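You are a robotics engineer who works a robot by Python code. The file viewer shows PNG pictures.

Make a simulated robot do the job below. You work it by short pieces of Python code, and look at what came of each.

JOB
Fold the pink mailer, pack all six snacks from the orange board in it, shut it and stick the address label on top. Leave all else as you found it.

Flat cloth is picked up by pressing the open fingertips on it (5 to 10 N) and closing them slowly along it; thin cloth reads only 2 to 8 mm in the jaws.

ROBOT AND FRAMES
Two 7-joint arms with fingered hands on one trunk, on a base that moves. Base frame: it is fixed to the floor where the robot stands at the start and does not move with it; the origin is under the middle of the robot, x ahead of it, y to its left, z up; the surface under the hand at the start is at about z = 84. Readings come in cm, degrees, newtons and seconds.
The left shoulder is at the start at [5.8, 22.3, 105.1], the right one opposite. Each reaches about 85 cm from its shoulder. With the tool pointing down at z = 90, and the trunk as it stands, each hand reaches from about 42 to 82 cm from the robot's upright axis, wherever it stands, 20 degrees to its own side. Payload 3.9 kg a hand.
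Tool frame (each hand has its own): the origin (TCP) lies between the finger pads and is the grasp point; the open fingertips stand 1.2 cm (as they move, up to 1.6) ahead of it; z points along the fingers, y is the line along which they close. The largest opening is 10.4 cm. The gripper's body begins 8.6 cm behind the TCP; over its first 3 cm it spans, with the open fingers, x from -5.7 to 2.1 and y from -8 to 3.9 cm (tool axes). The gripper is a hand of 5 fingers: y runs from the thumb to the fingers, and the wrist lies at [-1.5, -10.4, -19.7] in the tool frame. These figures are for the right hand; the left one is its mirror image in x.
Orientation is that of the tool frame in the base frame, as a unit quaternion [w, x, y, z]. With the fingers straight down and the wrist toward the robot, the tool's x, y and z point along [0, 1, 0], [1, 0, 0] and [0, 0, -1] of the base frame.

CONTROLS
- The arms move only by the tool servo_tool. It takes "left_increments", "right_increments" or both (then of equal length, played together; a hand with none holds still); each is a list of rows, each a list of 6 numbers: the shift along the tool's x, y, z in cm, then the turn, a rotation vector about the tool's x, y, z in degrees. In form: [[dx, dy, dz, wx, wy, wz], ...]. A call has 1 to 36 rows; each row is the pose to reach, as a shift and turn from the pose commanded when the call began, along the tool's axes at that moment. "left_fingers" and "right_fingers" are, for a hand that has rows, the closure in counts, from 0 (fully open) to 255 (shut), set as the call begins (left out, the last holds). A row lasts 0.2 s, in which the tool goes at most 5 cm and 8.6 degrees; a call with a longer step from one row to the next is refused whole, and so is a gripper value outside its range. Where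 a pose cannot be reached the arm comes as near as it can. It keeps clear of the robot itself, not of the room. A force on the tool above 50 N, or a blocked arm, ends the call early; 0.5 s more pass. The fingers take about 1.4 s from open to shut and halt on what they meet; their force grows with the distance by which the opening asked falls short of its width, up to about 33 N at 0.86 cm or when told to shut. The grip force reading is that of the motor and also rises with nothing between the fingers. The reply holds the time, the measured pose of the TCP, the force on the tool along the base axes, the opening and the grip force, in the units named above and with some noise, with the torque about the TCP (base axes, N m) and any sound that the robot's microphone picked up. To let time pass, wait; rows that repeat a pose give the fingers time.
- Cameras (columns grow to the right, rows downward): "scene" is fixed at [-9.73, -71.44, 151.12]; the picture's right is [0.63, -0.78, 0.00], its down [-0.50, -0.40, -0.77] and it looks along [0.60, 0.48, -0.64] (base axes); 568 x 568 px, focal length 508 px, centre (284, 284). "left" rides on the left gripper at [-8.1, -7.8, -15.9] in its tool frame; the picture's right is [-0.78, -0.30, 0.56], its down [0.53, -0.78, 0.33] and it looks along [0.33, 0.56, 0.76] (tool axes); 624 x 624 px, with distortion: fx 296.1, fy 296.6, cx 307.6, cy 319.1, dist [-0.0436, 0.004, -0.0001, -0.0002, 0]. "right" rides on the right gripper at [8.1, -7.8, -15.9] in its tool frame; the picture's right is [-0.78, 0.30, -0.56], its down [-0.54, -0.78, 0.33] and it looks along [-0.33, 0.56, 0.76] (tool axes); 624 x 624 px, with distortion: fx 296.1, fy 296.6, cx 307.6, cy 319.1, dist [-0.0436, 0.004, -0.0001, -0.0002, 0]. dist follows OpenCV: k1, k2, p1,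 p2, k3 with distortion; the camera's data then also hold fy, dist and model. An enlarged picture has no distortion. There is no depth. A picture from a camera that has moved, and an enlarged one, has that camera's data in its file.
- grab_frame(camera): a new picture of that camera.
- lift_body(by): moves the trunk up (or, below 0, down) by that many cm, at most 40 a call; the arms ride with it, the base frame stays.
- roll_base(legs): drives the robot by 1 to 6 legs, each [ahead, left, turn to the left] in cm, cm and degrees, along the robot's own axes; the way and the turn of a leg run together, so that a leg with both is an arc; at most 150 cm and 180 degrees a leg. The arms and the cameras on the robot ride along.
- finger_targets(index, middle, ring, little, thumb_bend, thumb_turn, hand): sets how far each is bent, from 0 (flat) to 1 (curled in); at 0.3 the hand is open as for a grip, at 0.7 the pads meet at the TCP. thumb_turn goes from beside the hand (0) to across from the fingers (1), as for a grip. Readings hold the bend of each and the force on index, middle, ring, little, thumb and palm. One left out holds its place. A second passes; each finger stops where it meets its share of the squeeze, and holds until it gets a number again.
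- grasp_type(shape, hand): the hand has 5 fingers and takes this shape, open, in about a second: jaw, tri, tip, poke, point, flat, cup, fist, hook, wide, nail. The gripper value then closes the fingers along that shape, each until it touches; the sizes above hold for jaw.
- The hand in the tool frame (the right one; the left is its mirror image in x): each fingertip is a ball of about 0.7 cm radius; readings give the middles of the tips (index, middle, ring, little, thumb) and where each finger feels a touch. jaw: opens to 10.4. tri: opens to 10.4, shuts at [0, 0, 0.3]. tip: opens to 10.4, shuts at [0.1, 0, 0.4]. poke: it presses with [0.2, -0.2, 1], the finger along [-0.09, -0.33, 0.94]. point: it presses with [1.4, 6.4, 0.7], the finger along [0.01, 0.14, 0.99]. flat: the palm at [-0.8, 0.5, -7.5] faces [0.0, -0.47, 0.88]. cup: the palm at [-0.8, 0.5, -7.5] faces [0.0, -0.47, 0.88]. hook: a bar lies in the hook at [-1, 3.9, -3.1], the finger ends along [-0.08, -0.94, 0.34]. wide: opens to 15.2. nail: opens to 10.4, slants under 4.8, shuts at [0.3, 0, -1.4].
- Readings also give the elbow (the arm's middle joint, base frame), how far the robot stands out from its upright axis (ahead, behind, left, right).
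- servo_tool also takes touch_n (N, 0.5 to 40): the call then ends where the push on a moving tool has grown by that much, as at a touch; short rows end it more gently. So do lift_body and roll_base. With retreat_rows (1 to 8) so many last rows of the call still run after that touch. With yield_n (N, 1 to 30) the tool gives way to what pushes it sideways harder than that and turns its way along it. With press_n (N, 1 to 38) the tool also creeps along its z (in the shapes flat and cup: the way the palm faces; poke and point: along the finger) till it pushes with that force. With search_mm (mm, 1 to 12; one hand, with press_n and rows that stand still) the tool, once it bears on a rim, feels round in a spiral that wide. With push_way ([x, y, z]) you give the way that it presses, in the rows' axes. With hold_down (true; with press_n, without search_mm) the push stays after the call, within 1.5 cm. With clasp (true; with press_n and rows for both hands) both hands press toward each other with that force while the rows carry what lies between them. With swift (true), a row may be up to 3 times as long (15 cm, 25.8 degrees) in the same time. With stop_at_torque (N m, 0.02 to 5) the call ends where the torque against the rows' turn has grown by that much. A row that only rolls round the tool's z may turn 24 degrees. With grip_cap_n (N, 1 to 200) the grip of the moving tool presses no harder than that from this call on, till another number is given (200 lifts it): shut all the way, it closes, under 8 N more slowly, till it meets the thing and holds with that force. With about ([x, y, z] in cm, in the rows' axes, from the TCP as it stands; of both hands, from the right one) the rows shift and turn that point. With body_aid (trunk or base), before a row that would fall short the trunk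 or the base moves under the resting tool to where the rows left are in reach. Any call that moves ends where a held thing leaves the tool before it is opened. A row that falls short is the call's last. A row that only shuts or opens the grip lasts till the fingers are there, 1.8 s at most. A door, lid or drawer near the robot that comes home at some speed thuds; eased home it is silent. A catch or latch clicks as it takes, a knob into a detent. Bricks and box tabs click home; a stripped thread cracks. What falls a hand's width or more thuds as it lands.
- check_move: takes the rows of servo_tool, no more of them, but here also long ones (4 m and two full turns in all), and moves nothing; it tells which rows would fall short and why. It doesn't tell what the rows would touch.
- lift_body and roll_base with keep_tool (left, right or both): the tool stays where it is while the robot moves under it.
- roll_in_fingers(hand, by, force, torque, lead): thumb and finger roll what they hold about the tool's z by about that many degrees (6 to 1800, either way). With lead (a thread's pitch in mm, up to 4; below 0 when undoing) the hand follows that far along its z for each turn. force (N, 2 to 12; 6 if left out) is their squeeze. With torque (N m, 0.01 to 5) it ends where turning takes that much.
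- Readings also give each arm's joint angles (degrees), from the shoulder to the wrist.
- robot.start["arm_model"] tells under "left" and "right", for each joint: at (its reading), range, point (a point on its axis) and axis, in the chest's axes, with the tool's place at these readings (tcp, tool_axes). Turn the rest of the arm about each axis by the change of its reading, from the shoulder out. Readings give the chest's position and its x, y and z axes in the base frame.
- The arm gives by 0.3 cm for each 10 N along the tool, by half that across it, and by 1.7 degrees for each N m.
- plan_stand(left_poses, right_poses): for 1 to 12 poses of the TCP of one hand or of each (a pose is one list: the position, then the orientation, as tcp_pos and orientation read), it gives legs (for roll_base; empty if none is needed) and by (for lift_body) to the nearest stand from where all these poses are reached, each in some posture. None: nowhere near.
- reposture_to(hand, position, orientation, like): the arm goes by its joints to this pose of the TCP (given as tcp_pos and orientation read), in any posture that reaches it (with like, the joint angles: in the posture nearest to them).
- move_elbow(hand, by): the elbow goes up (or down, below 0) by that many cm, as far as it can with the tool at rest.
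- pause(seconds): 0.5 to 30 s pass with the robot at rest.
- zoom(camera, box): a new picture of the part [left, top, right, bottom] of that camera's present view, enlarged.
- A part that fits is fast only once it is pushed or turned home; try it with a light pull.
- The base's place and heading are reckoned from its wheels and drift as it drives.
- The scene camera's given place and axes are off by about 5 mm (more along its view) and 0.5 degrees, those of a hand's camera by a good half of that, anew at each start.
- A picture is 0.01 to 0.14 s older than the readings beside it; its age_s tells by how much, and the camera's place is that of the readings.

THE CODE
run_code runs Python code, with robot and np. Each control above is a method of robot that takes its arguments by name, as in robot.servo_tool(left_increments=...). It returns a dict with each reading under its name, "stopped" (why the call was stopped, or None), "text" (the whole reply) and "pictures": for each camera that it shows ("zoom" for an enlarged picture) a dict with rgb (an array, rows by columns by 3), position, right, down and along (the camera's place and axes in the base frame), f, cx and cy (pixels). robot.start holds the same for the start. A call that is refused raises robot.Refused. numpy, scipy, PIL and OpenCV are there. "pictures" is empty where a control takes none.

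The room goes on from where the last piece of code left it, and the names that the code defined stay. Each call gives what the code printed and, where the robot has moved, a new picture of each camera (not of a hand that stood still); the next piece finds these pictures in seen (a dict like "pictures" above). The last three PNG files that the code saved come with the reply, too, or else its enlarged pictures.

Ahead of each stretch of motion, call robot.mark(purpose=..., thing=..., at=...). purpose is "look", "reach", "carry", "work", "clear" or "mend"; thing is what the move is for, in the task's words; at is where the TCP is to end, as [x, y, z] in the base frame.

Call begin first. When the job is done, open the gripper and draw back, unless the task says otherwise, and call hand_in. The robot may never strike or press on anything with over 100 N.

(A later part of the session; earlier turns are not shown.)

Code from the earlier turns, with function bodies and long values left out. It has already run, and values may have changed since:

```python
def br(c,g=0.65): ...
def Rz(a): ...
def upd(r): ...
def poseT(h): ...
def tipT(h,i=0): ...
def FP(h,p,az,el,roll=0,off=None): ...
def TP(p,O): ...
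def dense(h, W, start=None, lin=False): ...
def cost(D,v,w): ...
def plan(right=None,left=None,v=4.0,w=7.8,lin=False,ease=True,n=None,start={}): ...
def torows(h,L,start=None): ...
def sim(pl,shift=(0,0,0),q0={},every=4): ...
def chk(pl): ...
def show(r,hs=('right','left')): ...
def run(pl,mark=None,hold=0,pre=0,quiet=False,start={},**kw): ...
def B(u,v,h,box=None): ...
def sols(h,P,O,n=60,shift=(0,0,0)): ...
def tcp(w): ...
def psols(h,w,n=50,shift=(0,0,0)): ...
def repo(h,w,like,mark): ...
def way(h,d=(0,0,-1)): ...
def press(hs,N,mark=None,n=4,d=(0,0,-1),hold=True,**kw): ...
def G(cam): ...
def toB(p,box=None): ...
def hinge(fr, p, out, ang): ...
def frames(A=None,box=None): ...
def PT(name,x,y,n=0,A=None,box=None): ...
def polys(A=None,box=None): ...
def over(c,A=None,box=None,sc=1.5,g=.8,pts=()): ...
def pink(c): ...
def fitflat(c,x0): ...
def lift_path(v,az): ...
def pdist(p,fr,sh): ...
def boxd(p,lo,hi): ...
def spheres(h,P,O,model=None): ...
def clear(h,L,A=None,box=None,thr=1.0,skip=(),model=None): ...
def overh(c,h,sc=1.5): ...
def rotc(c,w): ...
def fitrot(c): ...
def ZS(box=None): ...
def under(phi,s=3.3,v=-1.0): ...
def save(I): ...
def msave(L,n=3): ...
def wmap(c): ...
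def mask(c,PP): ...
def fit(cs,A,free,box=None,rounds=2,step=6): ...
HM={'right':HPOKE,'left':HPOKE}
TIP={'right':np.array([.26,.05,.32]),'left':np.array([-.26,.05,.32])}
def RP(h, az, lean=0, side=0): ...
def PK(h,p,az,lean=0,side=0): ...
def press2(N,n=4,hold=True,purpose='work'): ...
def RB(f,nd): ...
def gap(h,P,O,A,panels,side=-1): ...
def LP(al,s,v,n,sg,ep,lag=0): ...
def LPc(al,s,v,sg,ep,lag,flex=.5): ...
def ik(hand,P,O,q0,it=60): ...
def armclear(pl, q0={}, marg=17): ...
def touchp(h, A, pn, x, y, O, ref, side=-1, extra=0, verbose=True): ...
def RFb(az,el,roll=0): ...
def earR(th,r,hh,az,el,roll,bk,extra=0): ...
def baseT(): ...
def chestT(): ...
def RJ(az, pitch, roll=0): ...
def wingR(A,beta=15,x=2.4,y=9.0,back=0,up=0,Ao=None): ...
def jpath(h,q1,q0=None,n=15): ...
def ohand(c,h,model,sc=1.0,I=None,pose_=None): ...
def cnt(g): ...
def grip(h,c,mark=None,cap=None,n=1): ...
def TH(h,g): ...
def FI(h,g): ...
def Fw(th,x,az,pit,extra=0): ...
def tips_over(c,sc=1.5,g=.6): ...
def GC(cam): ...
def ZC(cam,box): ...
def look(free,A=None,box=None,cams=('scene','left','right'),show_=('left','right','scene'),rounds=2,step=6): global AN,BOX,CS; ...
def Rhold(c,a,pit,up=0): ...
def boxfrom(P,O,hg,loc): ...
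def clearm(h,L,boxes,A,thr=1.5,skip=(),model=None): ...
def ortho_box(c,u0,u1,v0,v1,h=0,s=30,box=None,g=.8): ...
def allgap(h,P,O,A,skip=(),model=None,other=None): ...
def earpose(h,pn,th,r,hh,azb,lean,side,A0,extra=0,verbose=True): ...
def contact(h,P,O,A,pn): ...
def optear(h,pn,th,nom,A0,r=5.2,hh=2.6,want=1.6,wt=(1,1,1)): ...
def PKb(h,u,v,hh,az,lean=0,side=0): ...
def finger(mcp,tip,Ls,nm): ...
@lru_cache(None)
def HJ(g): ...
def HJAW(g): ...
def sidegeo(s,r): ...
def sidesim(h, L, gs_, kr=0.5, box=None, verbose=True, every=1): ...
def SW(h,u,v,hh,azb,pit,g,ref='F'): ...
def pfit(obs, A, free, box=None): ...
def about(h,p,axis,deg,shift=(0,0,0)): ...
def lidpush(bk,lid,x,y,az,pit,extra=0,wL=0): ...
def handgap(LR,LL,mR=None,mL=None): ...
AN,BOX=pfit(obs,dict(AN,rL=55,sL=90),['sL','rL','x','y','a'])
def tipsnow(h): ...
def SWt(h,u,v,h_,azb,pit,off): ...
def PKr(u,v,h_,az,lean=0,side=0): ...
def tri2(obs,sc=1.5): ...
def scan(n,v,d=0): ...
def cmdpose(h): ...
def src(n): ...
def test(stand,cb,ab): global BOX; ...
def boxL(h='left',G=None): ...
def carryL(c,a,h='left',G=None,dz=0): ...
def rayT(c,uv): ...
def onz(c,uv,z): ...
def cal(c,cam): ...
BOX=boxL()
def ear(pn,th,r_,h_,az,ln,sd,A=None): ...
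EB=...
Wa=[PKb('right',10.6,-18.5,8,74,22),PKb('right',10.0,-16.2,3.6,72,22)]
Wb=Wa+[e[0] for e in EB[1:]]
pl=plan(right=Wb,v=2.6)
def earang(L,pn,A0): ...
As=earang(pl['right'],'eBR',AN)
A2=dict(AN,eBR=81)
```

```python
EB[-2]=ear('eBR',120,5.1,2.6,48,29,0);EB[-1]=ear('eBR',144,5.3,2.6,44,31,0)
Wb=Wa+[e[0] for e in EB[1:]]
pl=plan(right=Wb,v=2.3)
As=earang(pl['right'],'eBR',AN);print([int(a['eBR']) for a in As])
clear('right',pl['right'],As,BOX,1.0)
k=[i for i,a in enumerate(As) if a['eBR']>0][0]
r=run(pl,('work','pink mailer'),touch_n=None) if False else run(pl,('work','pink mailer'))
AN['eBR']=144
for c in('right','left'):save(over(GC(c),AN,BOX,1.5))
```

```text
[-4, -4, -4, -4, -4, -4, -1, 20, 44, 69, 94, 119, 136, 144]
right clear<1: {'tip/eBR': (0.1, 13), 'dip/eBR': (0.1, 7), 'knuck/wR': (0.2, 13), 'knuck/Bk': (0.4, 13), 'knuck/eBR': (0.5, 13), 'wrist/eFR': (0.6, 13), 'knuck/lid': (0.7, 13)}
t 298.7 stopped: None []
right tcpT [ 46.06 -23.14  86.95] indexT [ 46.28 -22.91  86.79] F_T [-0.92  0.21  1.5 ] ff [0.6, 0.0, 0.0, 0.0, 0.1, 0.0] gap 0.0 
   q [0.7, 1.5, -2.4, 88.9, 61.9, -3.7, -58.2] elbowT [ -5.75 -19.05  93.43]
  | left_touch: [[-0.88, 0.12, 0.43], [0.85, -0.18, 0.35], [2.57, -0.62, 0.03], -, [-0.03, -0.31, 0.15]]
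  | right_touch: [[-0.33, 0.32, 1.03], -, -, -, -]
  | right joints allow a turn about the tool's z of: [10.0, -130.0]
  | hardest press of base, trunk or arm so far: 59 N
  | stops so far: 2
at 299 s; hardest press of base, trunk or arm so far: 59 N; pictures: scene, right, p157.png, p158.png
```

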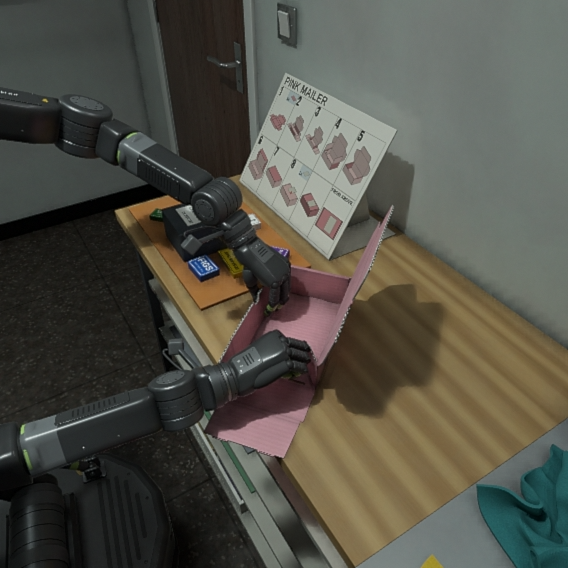

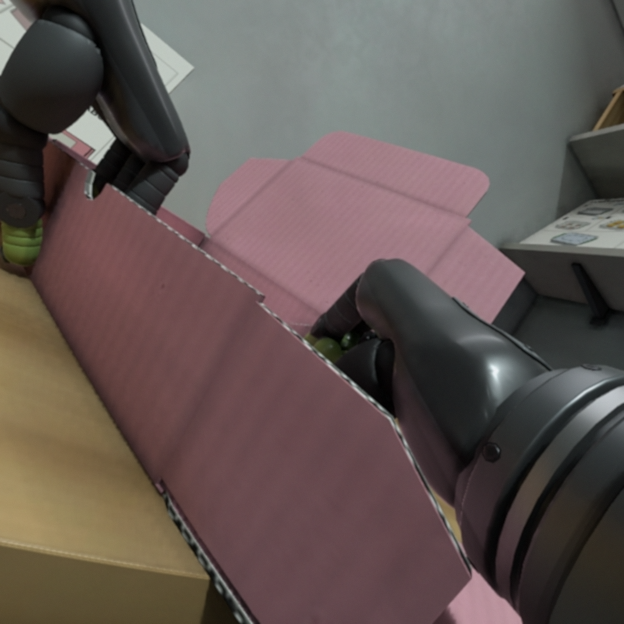

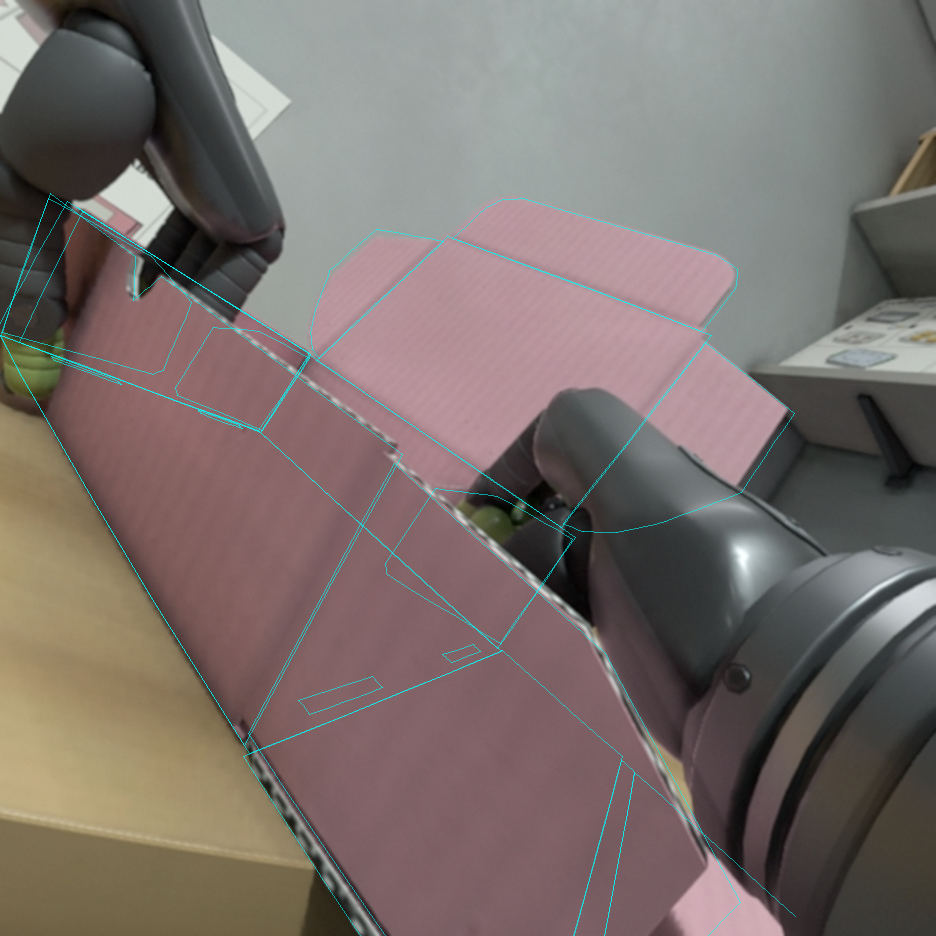

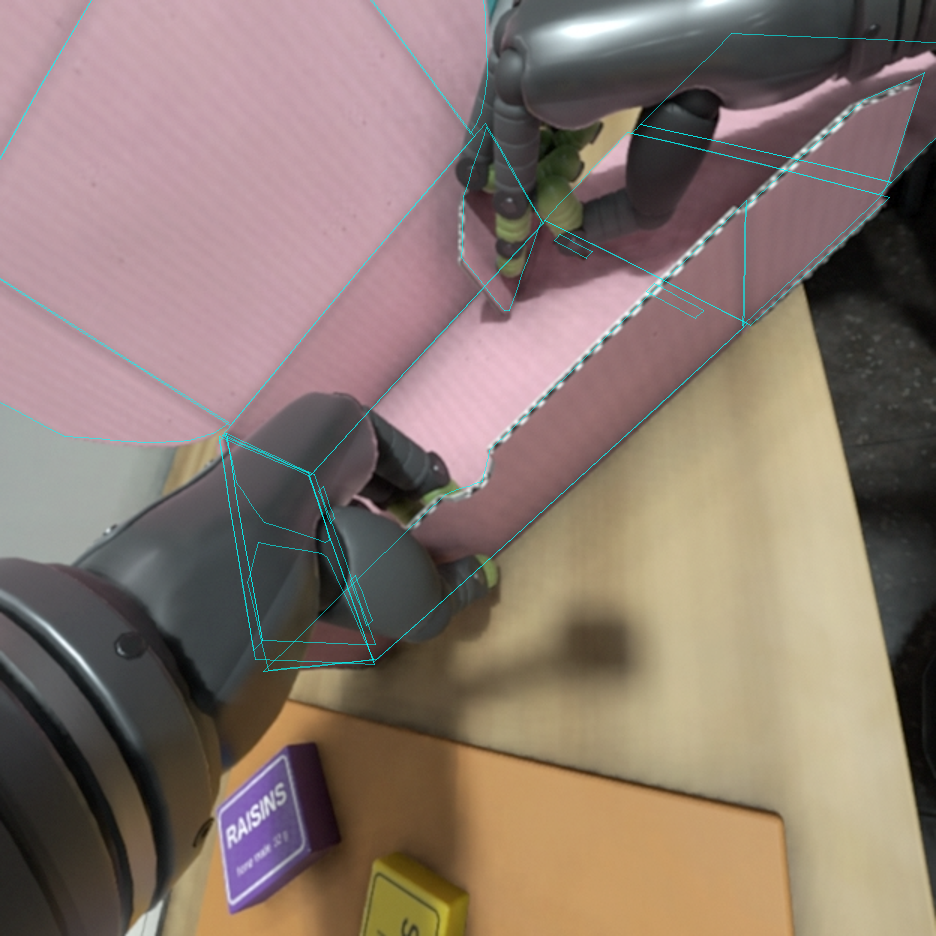

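```python
A2=dict(AN,eBR=80)
back=[ear('eBR',118,5.2,2.7,50,28,0)[0],ear('eBR',88,5.2,2.9,58,24,0)[0],PKb('right',0.2,-15.5,3.5,68,18),PKb('right',-4,-19.6,3.9,73,12),PKb('right',-8.2,-19.8,3.9,73,9),PKb('right',-9.5,-17.2,3.8,72,8)]
EF=[ear('eFR',th,4.9,3.7,*x,A2) for th,x in[(8,(73,8,0)),(32,(77,10,0)),(60,(84,12,0)),(90,(92,15,-4)),(120,(100,18,0)),(149,(105,20,0))]]
pl1=plan(right=back,v=3);pl2=plan(right=[e[0] for e in EF],v=2.3,start={'right':pl1['right'][-1]})
clear('right',pl1['right'],A2,BOX,1.5,skip=('eBR',))
As=earang(pl2['right'],'eFR',A2);print([int(a['eFR']) for a in As]);clear('right',pl2['right'],As,BOX,1.5)
pl=plan(right=back+[e[0] for e in EF],v=2.6)
chk(pl);armclear(pl);handgap(pl['right'],[poseT('left')])
print([tuple(toB(P+O@TIP['right']).round(1)) for P,O in pl['right']])
```

```text
right clear<1.5: {'knuck/wR': (0.8, 0), 'tip/eFR': (1.0, 8), 'dip/eFR': (1.1, 9), 'knuck/Bk': (1.3, 0), 'knuck/eFR': (1.3, 9)}
[2, 26, 50, 75, 98, 122, 140, 150]
right clear<1.5: {'tip/eFR': (0.1, 6), 'dip/eFR': (0.1, 0), 'knuck/eBR': (0.5, 4), 'knuck/eFR': (0.6, 1)}
17 rows: every row is in reach
right arm gap (5.7, 'cabinet', 12, np.float64(0.0)) elbow z [93, 93, 94, 95, 96, 96, 97, 97, 96, 95, 96, 97, 97, 97, 98, 98, 98] q [ 20.  22. -12.  74. 100. -62. -79.] err 0.0
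hand-hand gap (7.2, 'knuck', 'imcp', 16)
[(np.float64(2.6), np.float64(-8.4), np.float64(2.8)), (np.float64(2.1), np.float64(-10.6), np.float64(2.9)), (np.float64(1.6), np.float64(-12.8), np.float64(3.1)), (np.float64(0.6), np.float64(-15.0), np.float64(3.4)), (np.float64(-1.0), np.float64(-16.9), np.float64(3.7)), (np.float64(-2.8), np.float64(-18.6), np.float64(3.8)), (np.float64(-4.8), np.float64(-20.0), np.float64(3.9)), (np.float64(-7.3), np.float64(-20.2), np.float64(3.9)), (np.float64(-9.1), np.float64(-18.7), np.float64(3.9)), (np.float64(-8.9), np.float64(-16.6), np.float64(3.7)), (np.float64(-6.7), np.float64(-15.7), np.float64(3.8)), (np.float64(-4.5), np.float64(-14.7), np.float64(4.1)), (np.float64(-3.2), np.float64(-13.0), np.float64(4.2)), (np.float64(-2.6), np.float64(-11.2), np.float64(4.3)), (np.float64(-2.9), np.float64(-9.2), np.float64(4.2)), (np.float64(-3.8), np.float64(-7.7), np.float64(4.1)), (np.float64(-4.3), np.float64(-7.1), np.float64(4.1))]
at 299 s; hardest press of base, trunk or arm so far: 59 N; pictures: scene
```

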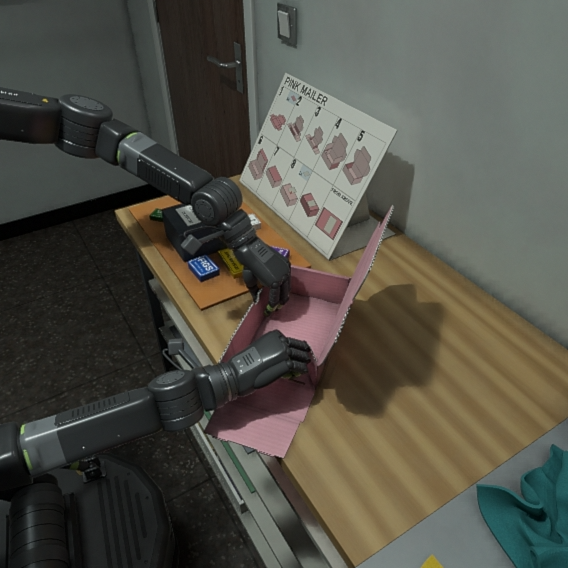

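```python
back[3]=PKb('right',-4,-20.2,3.9,73,12);back[4]=PKb('right',-8.6,-20.4,3.9,73,9);back[5]=PKb('right',-10,-17.2,3.8,72,8)
pl=plan(right=back+[e[0] for e in EF],v=2.5)
r=run(pl,('work','pink mailer'))
AN.update(eBR=80,eFR=149)
for c in('left','right'):save(over(GC(c),AN,BOX,1.5))
```

```text
t 303.4 stopped: None []
right tcpT [ 41.88 -16.99  88.34] indexT [ 41.93 -16.7   88.2 ] F_T [ 1.4  -0.68  0.3 ] ff [0.7, 0.1, 0.0, 0.2, 0.1, 0.0] gap 0.0 
   q [19.9, 23.8, -14.6, 75.1, 101.6, -60.7, -78.9] elbowT [  1.87 -32.3   98.6 ]
  | left_touch: [[-0.82, 0.26, 0.38], [0.88, -0.21, 0.33], [2.57, -0.62, -0.09], -, [-0.06, -0.33, 0.24]]
  | right_touch: [[0.45, 0.45, 1.16], -, -, -, -]
  | right joints allow a turn about the tool's z of: [130.0, -120.0]
  | hardest press of base, trunk or arm so far: 59 N
  | stops so far: 2
at 303 s; hardest press of base, trunk or arm so far: 59 N; pictures: scene, right, p159.png, p160.png
```

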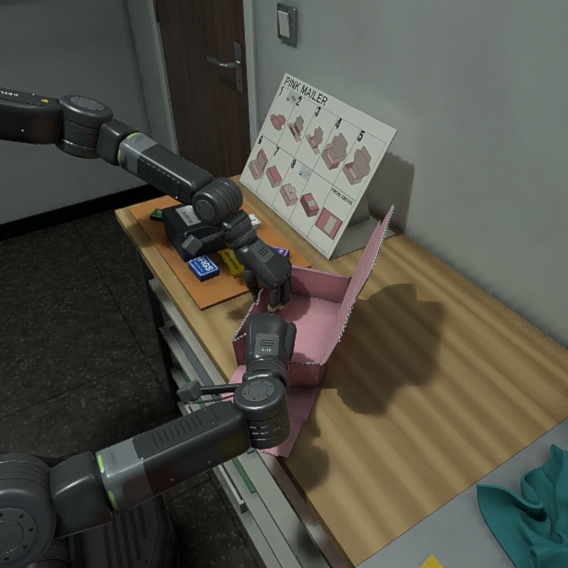

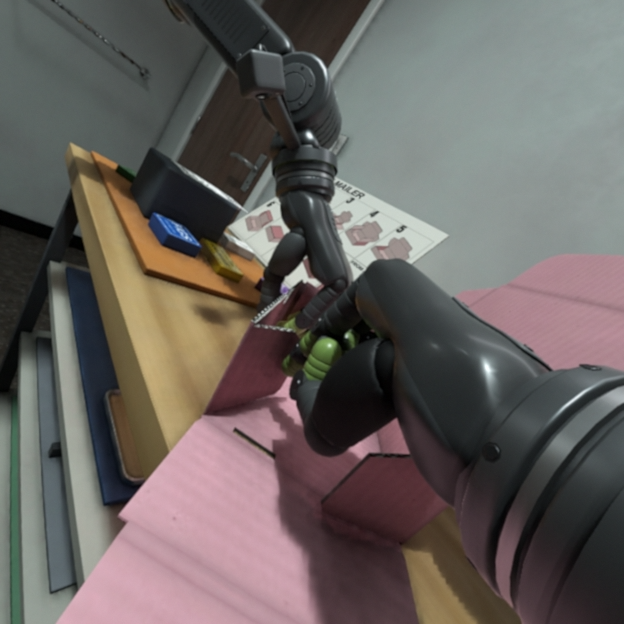

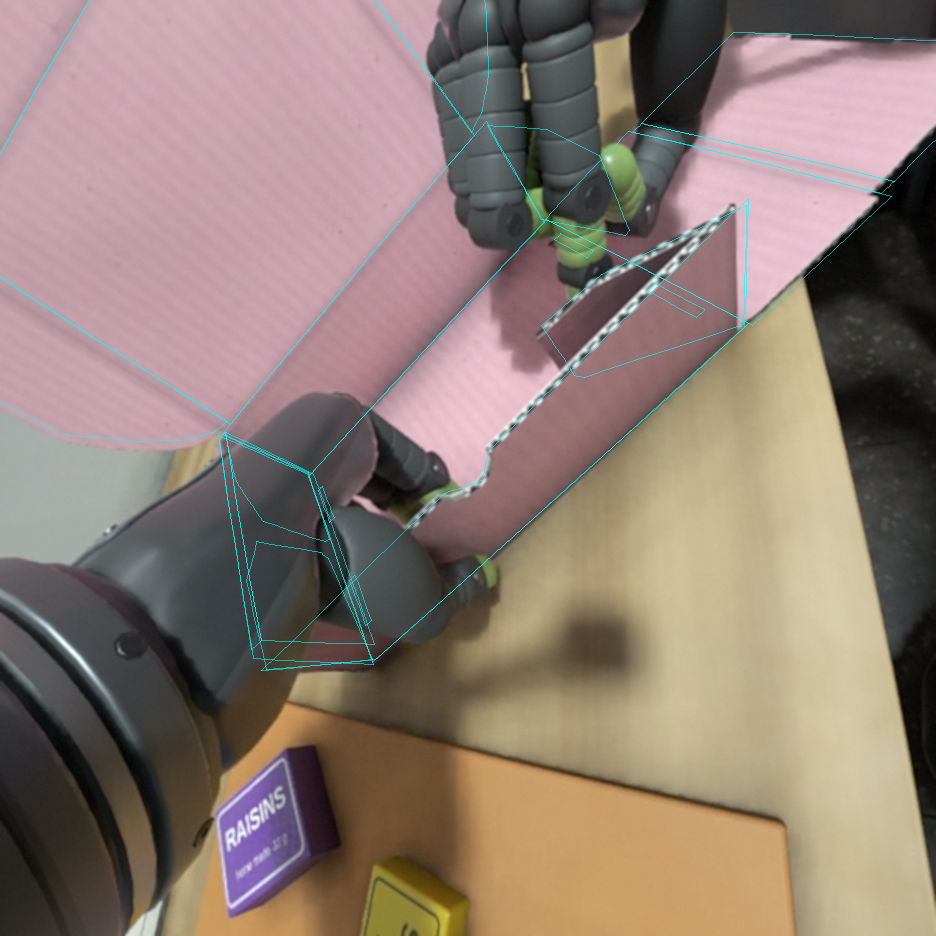

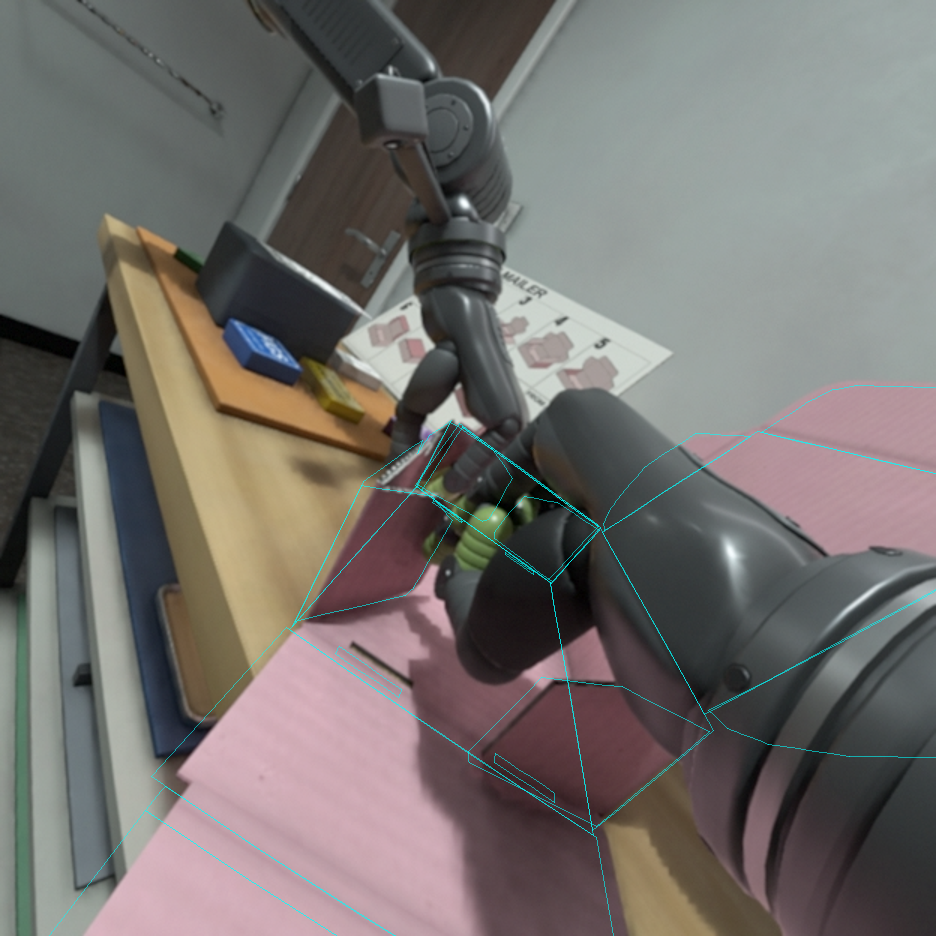

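```python
cl=GC('left');cr=GC('right')
zr=ZC('right',[60,340,344,624]);save(br(zr))
zl=ZC('left',[340,0,624,284]);save(br(zl))
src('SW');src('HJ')
```

```text
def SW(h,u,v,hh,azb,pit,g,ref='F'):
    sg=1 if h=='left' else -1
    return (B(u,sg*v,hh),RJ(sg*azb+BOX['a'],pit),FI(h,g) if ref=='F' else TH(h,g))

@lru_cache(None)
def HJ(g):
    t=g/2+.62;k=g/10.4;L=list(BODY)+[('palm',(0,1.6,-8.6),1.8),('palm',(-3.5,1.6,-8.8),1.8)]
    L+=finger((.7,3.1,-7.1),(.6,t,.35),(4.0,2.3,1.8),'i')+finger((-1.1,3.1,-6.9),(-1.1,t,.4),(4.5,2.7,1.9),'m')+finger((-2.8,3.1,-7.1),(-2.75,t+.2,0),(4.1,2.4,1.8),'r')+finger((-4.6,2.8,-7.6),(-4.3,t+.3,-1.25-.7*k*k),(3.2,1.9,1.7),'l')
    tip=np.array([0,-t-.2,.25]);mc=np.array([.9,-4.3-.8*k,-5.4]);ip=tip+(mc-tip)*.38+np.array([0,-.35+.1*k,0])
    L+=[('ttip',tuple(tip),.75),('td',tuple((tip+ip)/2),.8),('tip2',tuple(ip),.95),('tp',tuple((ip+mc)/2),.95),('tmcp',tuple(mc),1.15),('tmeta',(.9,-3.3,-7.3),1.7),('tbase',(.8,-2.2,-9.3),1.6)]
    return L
at 303 s; hardest press of base, trunk or arm so far: 59 N; pictures: p161.png, p162.png
```

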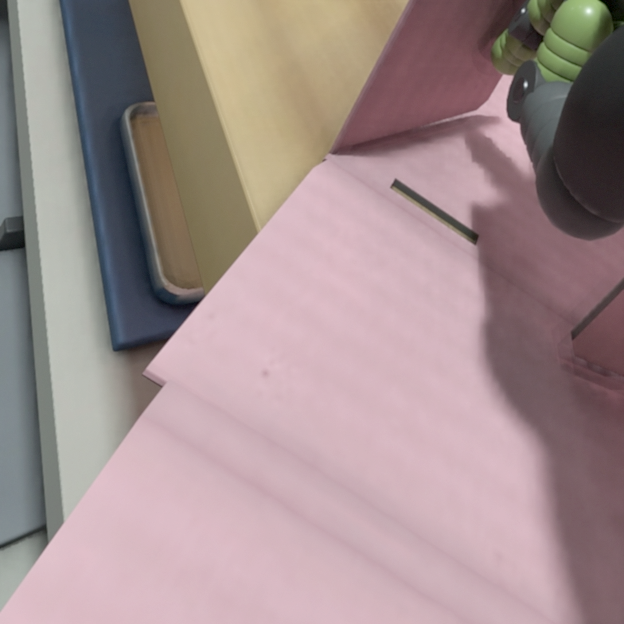

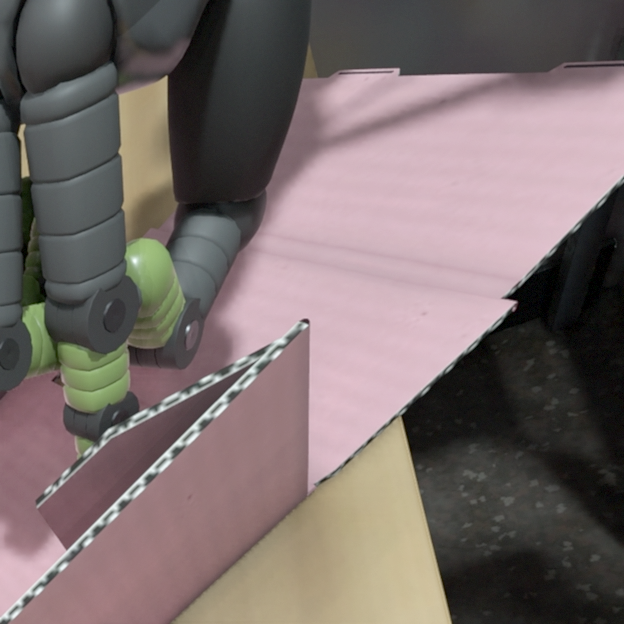

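```python
p,e=tri2([(zr,(143,375)),(zl,(517,301))],1);print('outer wall top corner',toB(p).round(2),e)
p,e=tri2([(zr,(325,159)),(zl,(315,483))],1);print('outer wall root',toB(p).round(2),e)
for nm,uv in[('slot inner front',(396,179)),('slot outer front',(390,187)),('slot inner back',(477,235)),('slot outer back',(477,245)),('corner',(143,375)),('root',(325,159))]:print(nm,toB(onz(zr,uv,84.28)).round(2))
for nm,uv in[('edge',(400,75)),('edge',(552,71)),('corner',(517,301))]:print(nm,toB(onz(zl,uv,84.28)).round(2))
print('table edge',onz(zr,(180,20),84).round(1),onz(zr,(260,228),84).round(1),onz(zl,(402,420),84).round(1))
```

```text
outer wall top corner [ -6.87 -17.37   0.08] 0.05
outer wall root [ -6.92 -10.89   0.2 ] 0.08
slot inner front [-4.89 -9.76  0.13]
slot outer front [ -4.92 -10.19   0.13]
slot inner back [-1.99 -9.74  0.13]
slot outer back [ -1.9  -10.1    0.13]
corner [ -6.82 -17.38   0.13]
root [ -6.85 -10.75   0.13]
edge [  2.72 -24.08   0.13]
edge [ -2.01 -24.16   0.13]
corner [ -6.95 -17.34   0.13]
table edge [ 34.8 -11.2  84. ] [ 35.  -18.5  84. ] [ 34.7 -18.5  84. ]
at 303 s; hardest press of base, trunk or arm so far: 59 N; pictures: none, as the robot has not moved
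```

```python
BOX={'c':B(.33,.3,0),'a':BOX['a']};print(BOX)
AN.update(eBR=80,eFR=78)
g=4.6
S0=SW('right',-3.6,26.8,-2.2,-72,22,g)
Ws=[SW('right',-3.6,22.8,-1.6,-72,22,g),SW('right',-3.5,22.0,1.5,-74,22,g),SW('right',-3.0,20.0,6.4,-80,23,g),SW('right',-2.0,16,8.6,-87,27,g),SW('right',-1.2,12.2,4.6,-90,33,g,'T')]
pl=plan(right=Ws,v=2.0,start={'right':tcp(S0)})
st=sidesim('right',pl['right'],[g]*len(pl['right']))
clear('right',[tcp(S0)]+pl['right'],AN,BOX,1.5,skip=('sR','rR'),model=HJAW(g))
out=[ear('eFR',115,5.0,3.9,100,18,0)[0],PKb('right',-2.6,-14.5,4.6,90,22),PKb('right',-3,-21,4.2,80,32)]
P0,O0=tcp(S0);print('start tcp',toB(P0).round(1))
pl0=plan(right=out+[TP(B(-3.8,-27,1.5),RJ(72+BOX['a'],24)),TP(P0+Rz(BOX['a'])@np.array([-.3,-1.2,0]),O0)],v=3.6)
clear('right',pl0['right'],AN,BOX,1.5,skip=('eFR',));chk(pl0);armclear(pl0);sim(pl0)
clear('right',pl0['right'][-1:],AN,BOX,2.5,model=HJAW(10.4))
```

```text
{'c': array([ 50.34, -15.83,  84.15]), 'a': np.float64(-52.17830453693629)}
0 s 0 r 0 edge [24.5  0. ] [] pen -0.45
1 s 5 r 5 edge [24.4  1.6] ['mmid/r'] pen 0.00
2 s 10 r 11 edge [24.   3.6] ['mpip/r'] pen 0.00
3 s 15 r 16 edge [23.4  5.1] ['mpip/r'] pen 0.00
4 s 21 r -4 edge [23.8  4.4] ['itip/r', 'idip/r', 'imid/r', 'mtip/r', 'mdip/r', 'rtip/r', 'rdip/r', 'ltip/r'] pen 0.37
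5 s 0 r 0 edge [24.5  0.1] ['td/r'] pen 0.00
6 s -0 r -1 edge [24.5 -0.2] ['tip2/r'] pen 0.00
7 s 0 r 0 edge [24.5  0. ] [] pen -1.16
8 s 0 r 0 edge [24.5  0. ] [] pen -2.14
9 s 0 r 0 edge [24.5  0. ] [] pen -2.78
10 s 0 r 0 edge [24.5  0. ] [] pen -3.26
11 s 0 r 0 edge [24.5  0. ] [] pen -3.59
12 s 0 r 0 edge [24.5  0. ] [] pen -3.70
13 s 0 r 0 edge [24.5  0. ] [] pen -3.71
right clear<1.5: {'ttip/eFR': (-0.8, 14), 'td/eFR': (0.2, 14), 'ttip/eBR': (1.0, 14), 'tip2/eFR': (1.2, 14)}
start tcp [ -5.1 -27.9  -4.8]
right clear<1.5: {'knuck/eBR': (0.7, 1)}
10 rows: every row is in reach
right arm gap (5.6, 'cabinet', 1, np.float64(0.0)) elbow z [98, 98, 97, 96, 95, 95, 94, 94, 94, 94] q [ -14.    7.   25.   68.  133.  -74. -129.] err 0.0
right 0 [ 18.  26. -14.  78. 100. -58. -75.] err 0.0 elbow [  0. -34.  99.] wrist [ 31. -36.  98.]
right 4 [-14.  20.  12.  94. 118. -50. -96.] err 0.0 elbow [-15. -28.  96.] wrist [ 12. -40.  91.]
right 8 [ -15.    7.   25.   72.  133.  -72. -127.] err 0.0 elbow [-16. -21.  94.] wrist [  4. -38.  78.]
right 9 [ -14.    7.   25.   68.  133.  -74. -129.] err 0.0 elbow [-15. -22.  94.] wrist [  4. -38.  77.]
right clear<2.5: {'itip/rR': (1.2, 0), 'mtip/rR': (1.7, 0)}
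at 303 s; hardest press of base, trunk or arm so far: 59 N; pictures: scene
```

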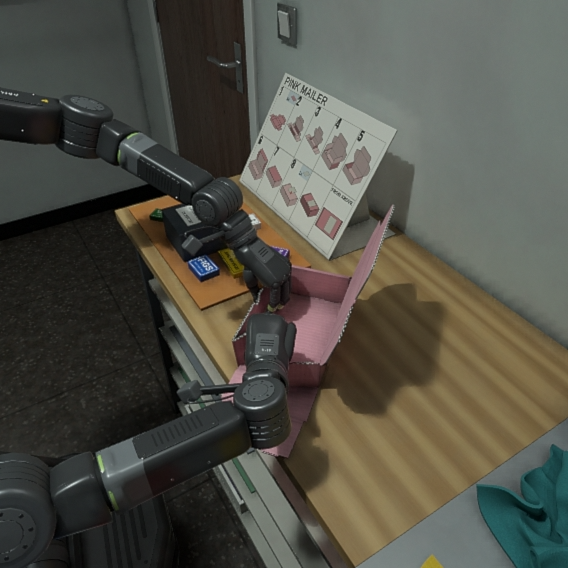

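```python
g=4.6
S0=SW('right',-6.0,26.0,-2.2,-60,24,g)
Ws=[SW('right',-4.4,22.8,-1.6,-62,23,g),SW('right',-4.1,22.0,1.5,-66,22,g),SW('right',-3.4,20.0,6.4,-77,22,g),SW('right',-2.0,16,8.6,-86,27,g),SW('right',-1.0,12.4,4.6,-90,33,g,'T')]
pl=plan(right=Ws,v=.5,w=2,start={'right':tcp(S0)})
st=sidesim('right',pl['right'],[g]*len(pl['right']),every=3);print(st[-1])
clear('right',[tcp(S0)]+pl['right'],AN,BOX,1.5,skip=('sR','rR'),model=HJAW(g))
P0,O0=tcp(S0);print('start tcp',toB(P0).round(1))
out=[ear('eFR',115,5.0,3.9,100,18,0)[0],PKb('right',-3.0,-14.5,4.6,88,22),PKb('right',-4,-21,4.2,74,30)]
Pst=P0+Rz(BOX['a'])@np.array([-.5,-.9,0])
pl0=plan(right=out+[TP(B(-6.3,-26.5,1.5),RJ(62+BOX['a'],27)),TP(Pst,O0)],v=3.6)
clear('right',pl0['right'],AN,BOX,1.5,skip=('eFR',));chk(pl0);armclear(pl0);sim(pl0)
clear('right',pl0['right'][-1:],AN,BOX,2.5,model=HJAW(10.4))
```

```text
0 s 0 r 0 edge [24.5  0. ] [] pen -0.46
3 s 2 r 2 edge [24.5  0.7] ['mdip/r', 'mmid/r'] pen 0.00
6 s 7 r 8 edge [24.3  2.5] ['mpip/r'] pen 0.00
9 s 11 r 11 edge [23.9  3.9] ['mpip/r'] pen 0.00
12 s 15 r 16 edge [23.4  5.1] ['mpip/r'] pen 0.00
15 s 19 r 18 edge [22.8  6.2] ['mmid/r', 'mpip/r'] pen 0.00
18 s 24 r 21 edge [22.   7.4] ['mdip/r'] pen 0.00
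21 s 28 r 26 edge [21.   8.6] ['mdip/r'] pen 0.00
24 s 32 r 32 edge [19.8  9.6] ['mdip/r'] pen 0.00
27 s 37 r 37 edge [18.4 10.5] ['mdip/r'] pen 0.00
30 s 42 r 44 edge [16.7 11.1] ['itip/r', 'mdip/r'] pen 0.00
33 s 53 r 39 edge [15.  12.1] ['itip/r'] pen 0.00
36 s 60 r 45 edge [12.8 12.3] ['itip/r', 'mtip/r'] pen 0.00
39 s 65 r 57 edge [10.5 11.9] ['itip/r', 'mtip/r'] pen 0.00
42 s 59 r 83 edge [ 9.5 10.1] ['ttip/s', 'mtip/r'] pen 0.00
45 s 73 r 74 edge [ 7.5 10.2] ['ttip/s', 'mtip/r'] pen 0.00
48 s 85 r 63 edge [ 6.1 10.4] ['ttip/s', 'mtip/r'] pen 0.00
[84.54 62.86]
right clear<1.5: {'ttip/eFR': (-0.6, 49), 'td/eFR': (0.4, 49), 'ttip/eBR': (0.9, 49), 'tip2/eFR': (1.4, 49)}
start tcp [ -7.7 -26.8  -4.7]
right clear<1.5: {'knuck/eBR': (0.4, 1), 'tip/rR': (1.3, 7)}
11 rows: every row is in reach
right arm gap (5.6, 'cabinet', 2, np.float64(0.0)) elbow z [98, 98, 97, 96, 96, 95, 95, 95, 95, 95, 94] q [ -20.   -5.   28.   80.  131.  -64. -134.] err 0.0
right 0 [ 18.  26. -14.  78. 100. -58. -75.] err 0.0 elbow [  1. -34.  99.] wrist [ 31. -36.  98.]
right 4 [-15.  22.   8. 101. 109. -40. -86.] err 0.0 elbow [-16. -29.  96.] wrist [ 13. -37.  94.]
right 8 [ -23.   -4.   26.   89.  130.  -58. -127.] err 0.0 elbow [-19. -15.  95.] wrist [  2. -32.  82.]
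right 10 [ -20.   -5.   28.   80.  131.  -64. -134.] err 0.0 elbow [-17. -14.  95.] wrist [  2. -31.  78.]
right clear<2.5: {'itip/rR': (0.3, 0), 'mtip/rR': (0.6, 0), 'rtip/rR': (1.8, 0), 'idip/rR': (2.0, 0), 'mdip/rR': (2.2, 0)}
at 303 s; hardest press of base, trunk or arm so far: 59 N; pictures: scene
```

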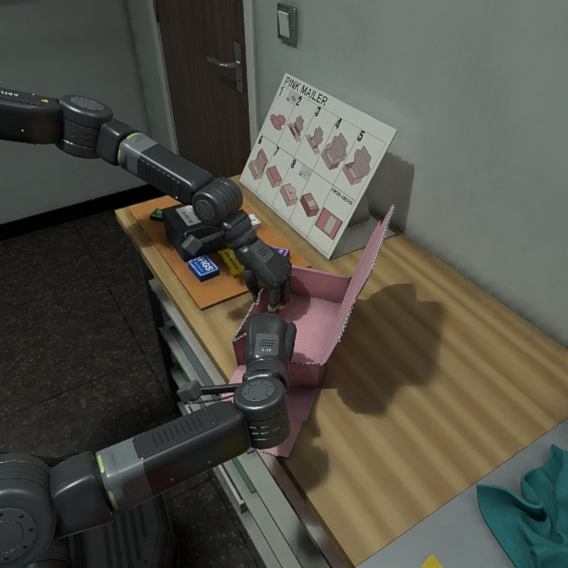

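```python
stg=TP(B(-5.6,-25.6,4.2),RJ(66+BOX['a'],30))
out=[ear('eFR',115,5.0,3.9,100,18,0)[0],PKb('right',-3.3,-14.3,4.7,90,21),PKb('right',-4.2,-20,4.6,78,32)]
pl0=plan(right=out+[stg],v=3.6)
clear('right',pl0['right'],AN,BOX,1.5,skip=('eFR',));clear('right',pl0['right'][-1:],AN,BOX,2.5,model=HJAW(10.4));c=chk(pl0)
if 'every row' in c['text']:
    r=run(pl0,('reach','pink mailer'))
    r=upd(robot.grasp_type(shape='jaw',hand='right'));show(r,('right',))
    HM['right']=HJAW(4.6)
    for c in('left','right'):save(over(GC(c),AN,BOX,1.5))
```

```text
right clear<1.5: {'knuck/eBR': (0.4, 1)}
right clear<2.5: {}
9 rows: every row is in reach
t 306.3 stopped: None []
right tcpT [ 26.51 -27.24  88.36] indexT [ 26.77 -27.05  88.32] F_T [0.19 0.07 0.4 ] ff [0.0, 0.0, 0.0, 0.0, 0.0, 0.1] gap 0.0 
   q [-25.8, 8.5, 17.3, 102.8, 127.1, -42.4, -113.0] elbowT [-21.27 -21.05  96.44]
  | left_touch: [[-0.85, 0.28, 0.36], [0.89, -0.23, 0.43], [2.61, -0.58, -0.11], -, [0.02, -0.3, 0.1]]
  | right joints allow a turn about the tool's z of: [120.0, -300.0]
  | hardest press of base, trunk or arm so far: 59 N
  | stops so far: 2
t 307.2 stopped: None []
right tcpT [ 26.53 -27.23  88.34] indexT [ 29.39 -25.98  92.64] F_T [ 0.04 -0.73 -0.2 ] ff [0.1, 0.0, 0.0, 0.0, 0.1, 0.1] gap 9.79 
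   q [-25.7, 8.5, 17.3, 102.7, 127.1, -42.4, -113.0] elbowT [-21.27 -21.05  96.44]
  | left_touch: [[-0.47, 0.25, 0.39], [1.06, -0.25, 0.31], [2.56, -0.55, -0.02], -, [0.14, -0.31, 0.15]]
  | hardest press of base, trunk or arm so far: 59 N
  | stops so far: 2
at 309 s; hardest press of base, trunk or arm so far: 59 N; pictures: scene, right, p163.png, p164.png
```

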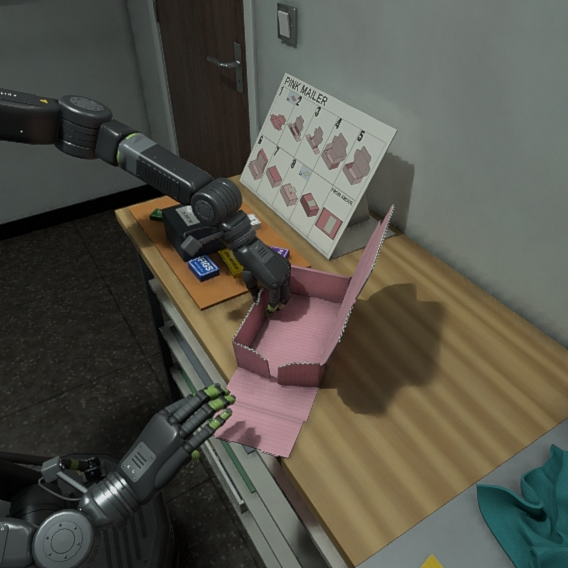

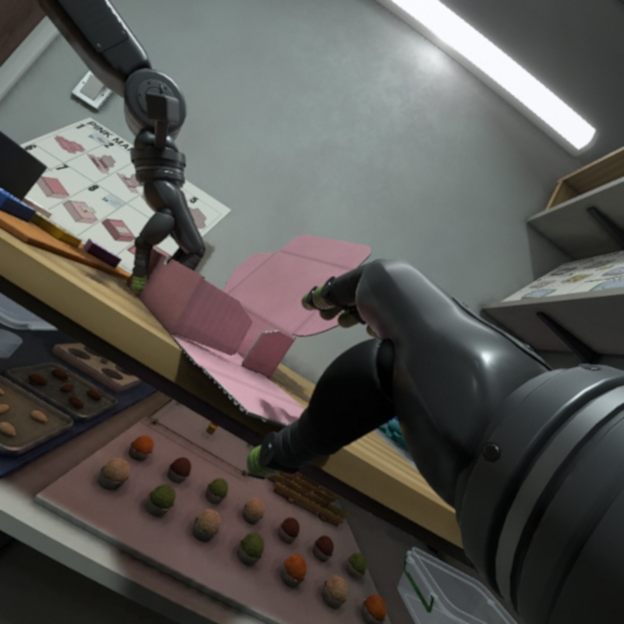

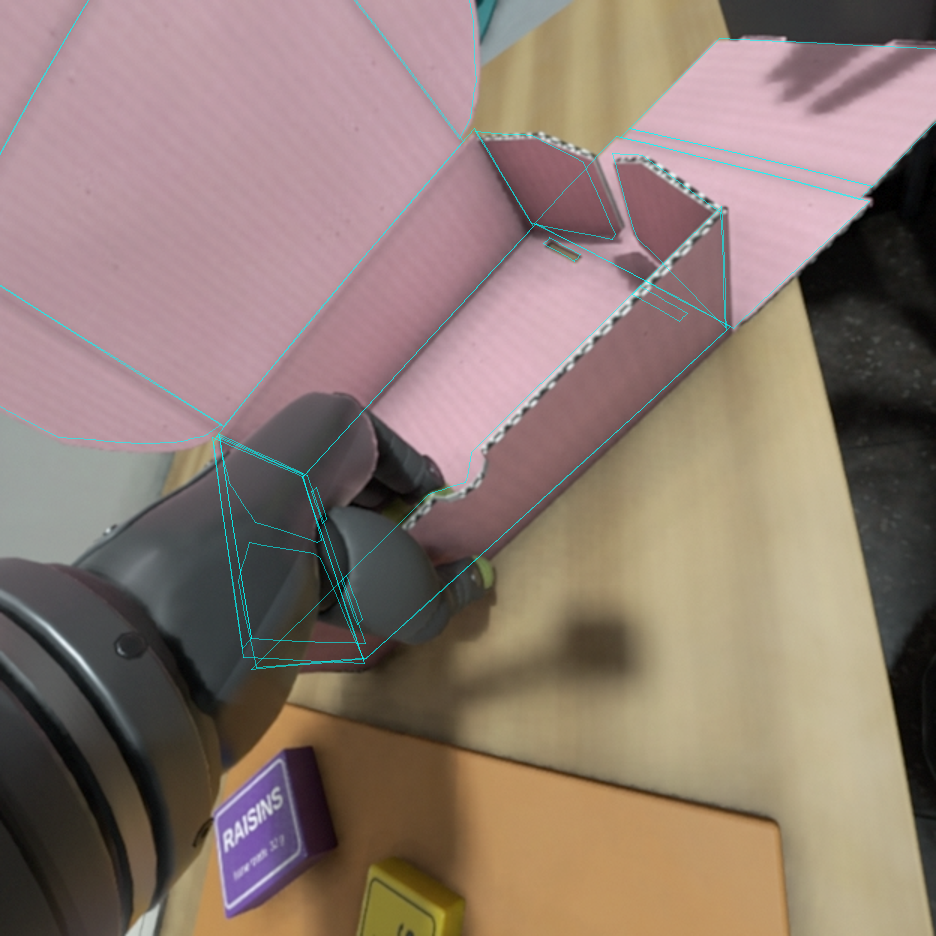

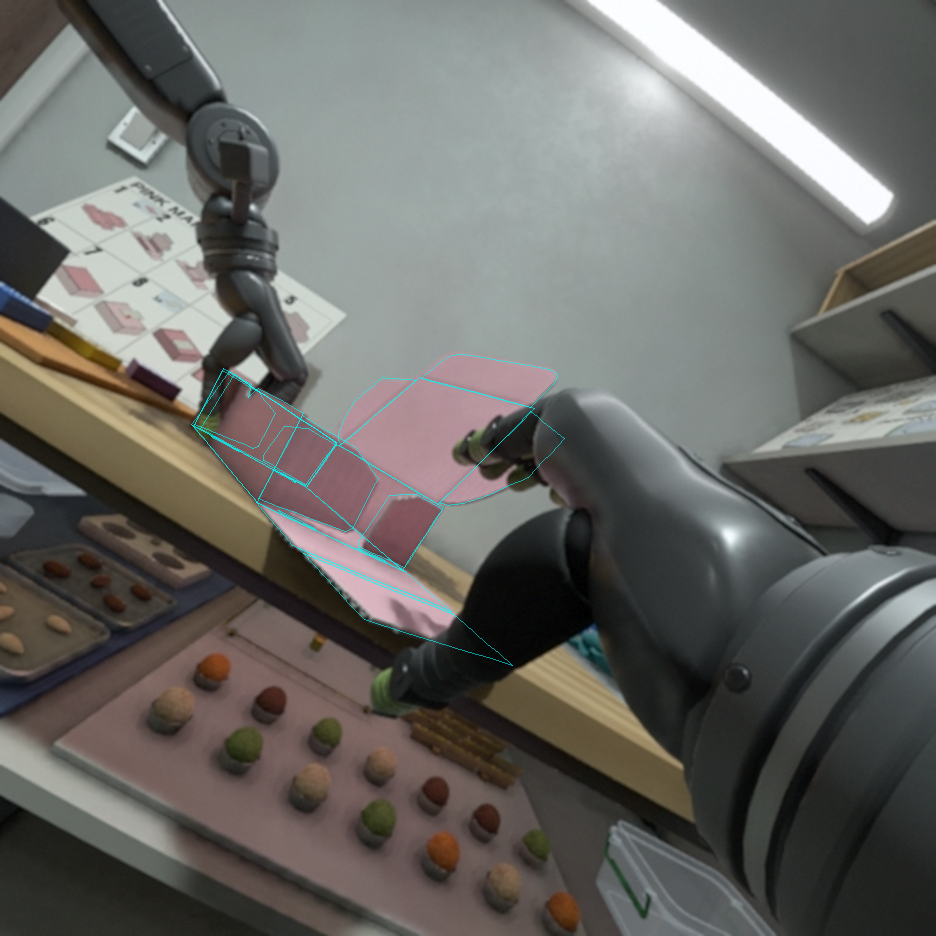

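```python
BOX={'c':B(-.15,-.08,0),'a':BOX['a']}
g=4.6
W=[SW('right',-6.2,26.6,3.2,-62,27,g),SW('right',-6.0,26.2,-1.4,-60,24,g),SW('right',-4.6,23.0,-1.7,-62,23,g),SW('right',-4.1,22.0,1.5,-66,22,g),SW('right',-3.4,20.0,6.4,-77,22,g),SW('right',-2.0,16,8.6,-86,27,g),SW('right',-1.0,12.3,4.6,-90,33,g,'T')]
pl=plan(right=W,v=2.0);c=chk(pl);armclear(pl);handgap(pl['right'],[poseT('left')],HJAW(g),HJAW(0))
print([tuple(float(x) for x in toB(P+O@FI('right',g)).round(1)) for P,O in pl['right']])
clear('right',pl['right'][:7],AN,BOX,1.2,model=HJAW(g))
if 'every row' in c['text']:
    r=run(pl,('work','pink mailer'),right_fingers=cnt(g))
    AN.update(sR=88,rR=70,eBR=88,eFR=88)
    print([toB(tipT('right',i)).round(2) for i in range(5)])
    for c in('left','right'):save(over(GC(c),AN,BOX,1.5))
```

```text
19 rows: every row is in reach
right arm gap (8.4, 'table', 18, np.float64(1.0)) elbow z [96, 96, 96, 95, 95, 94, 94, 94, 94, 94, 94, 94, 94, 95, 95, 95, 95, 96, 96] q [  6.  22.  -3.  83. 118. -48. -96.] err 0.0
hand-hand gap (9.4, 'itip', 'imcp', 18)
[(-4.5, -25.2, 5.9), (-5.6, -26.1, 4.7), (-6.2, -26.6, 3.1), (-6.2, -26.6, 1.2), (-6.1, -26.5, -0.6), (-5.6, -25.3, -1.6), (-4.9, -23.6, -1.7), (-4.3, -22.5, -0.7), (-4.1, -22.1, 1.2), (-3.9, -21.5, 3.0), (-3.7, -20.9, 4.8), (-3.4, -20.0, 6.4), (-2.9, -18.4, 7.6), (-2.2, -16.6, 8.4), (-1.6, -14.8, 8.9), (-1.0, -12.9, 9.3), (-0.4, -10.9, 9.5), (-0.1, -9.6, 9.6), (0.1, -8.9, 9.6)]
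right clear<1.2: {'mdip/rR': (-0.7, 6), 'idip/rR': (-0.6, 6), 'rdip/rR': (-0.2, 6), 'imid/rR': (0.0, 6), 'mmid/rR': (0.2, 6), 'rtip/rR': (0.6, 6), 'itip/rR': (0.9, 6), 'mtip/rR': (0.9, 6), 'ipip/rR': (0.9, 6), 'rmid/rR': (0.9, 6)}
t 316.0 stopped: None []
right tcpT [ 41.19 -21.71  91.57] indexT [ 42.35 -20.01  93.9 ] F_T [-1.76 -0.71  1.1 ] ff [3.5, 0.0, 0.1, 0.1, 0.0, 0.0] gap 4.73 
   q [5.8, 22.7, -4.1, 83.8, 120.3, -46.8, -96.3] elbowT [ -5.3  -31.27  96.3 ]
  | left_touch: [[-0.53, 0.4, 0.54], [0.93, -0.21, 0.25], [2.48, -0.73, -0.07], -, [0.14, -0.25, 0.23]]
  | right_touch: [[1.02, 3.22, 1.17], -, -, -, -]
  | right joints allow a turn about the tool's z of: [90.0, -140.0]
  | hardest press of base, trunk or arm so far: 59 N
  | stops so far: 2
[array([-1.45, -8.79,  9.75]), array([ 0.28, -8.72,  9.79]), array([ 1.86, -9.08, 10.04]), array([  3.48, -10.06,  10.87]), array([ -0.76, -12.07,   4.67])]
at 316 s; hardest press of base, trunk or arm so far: 59 N; pictures: scene, right, left, p165.png, p166.png
```

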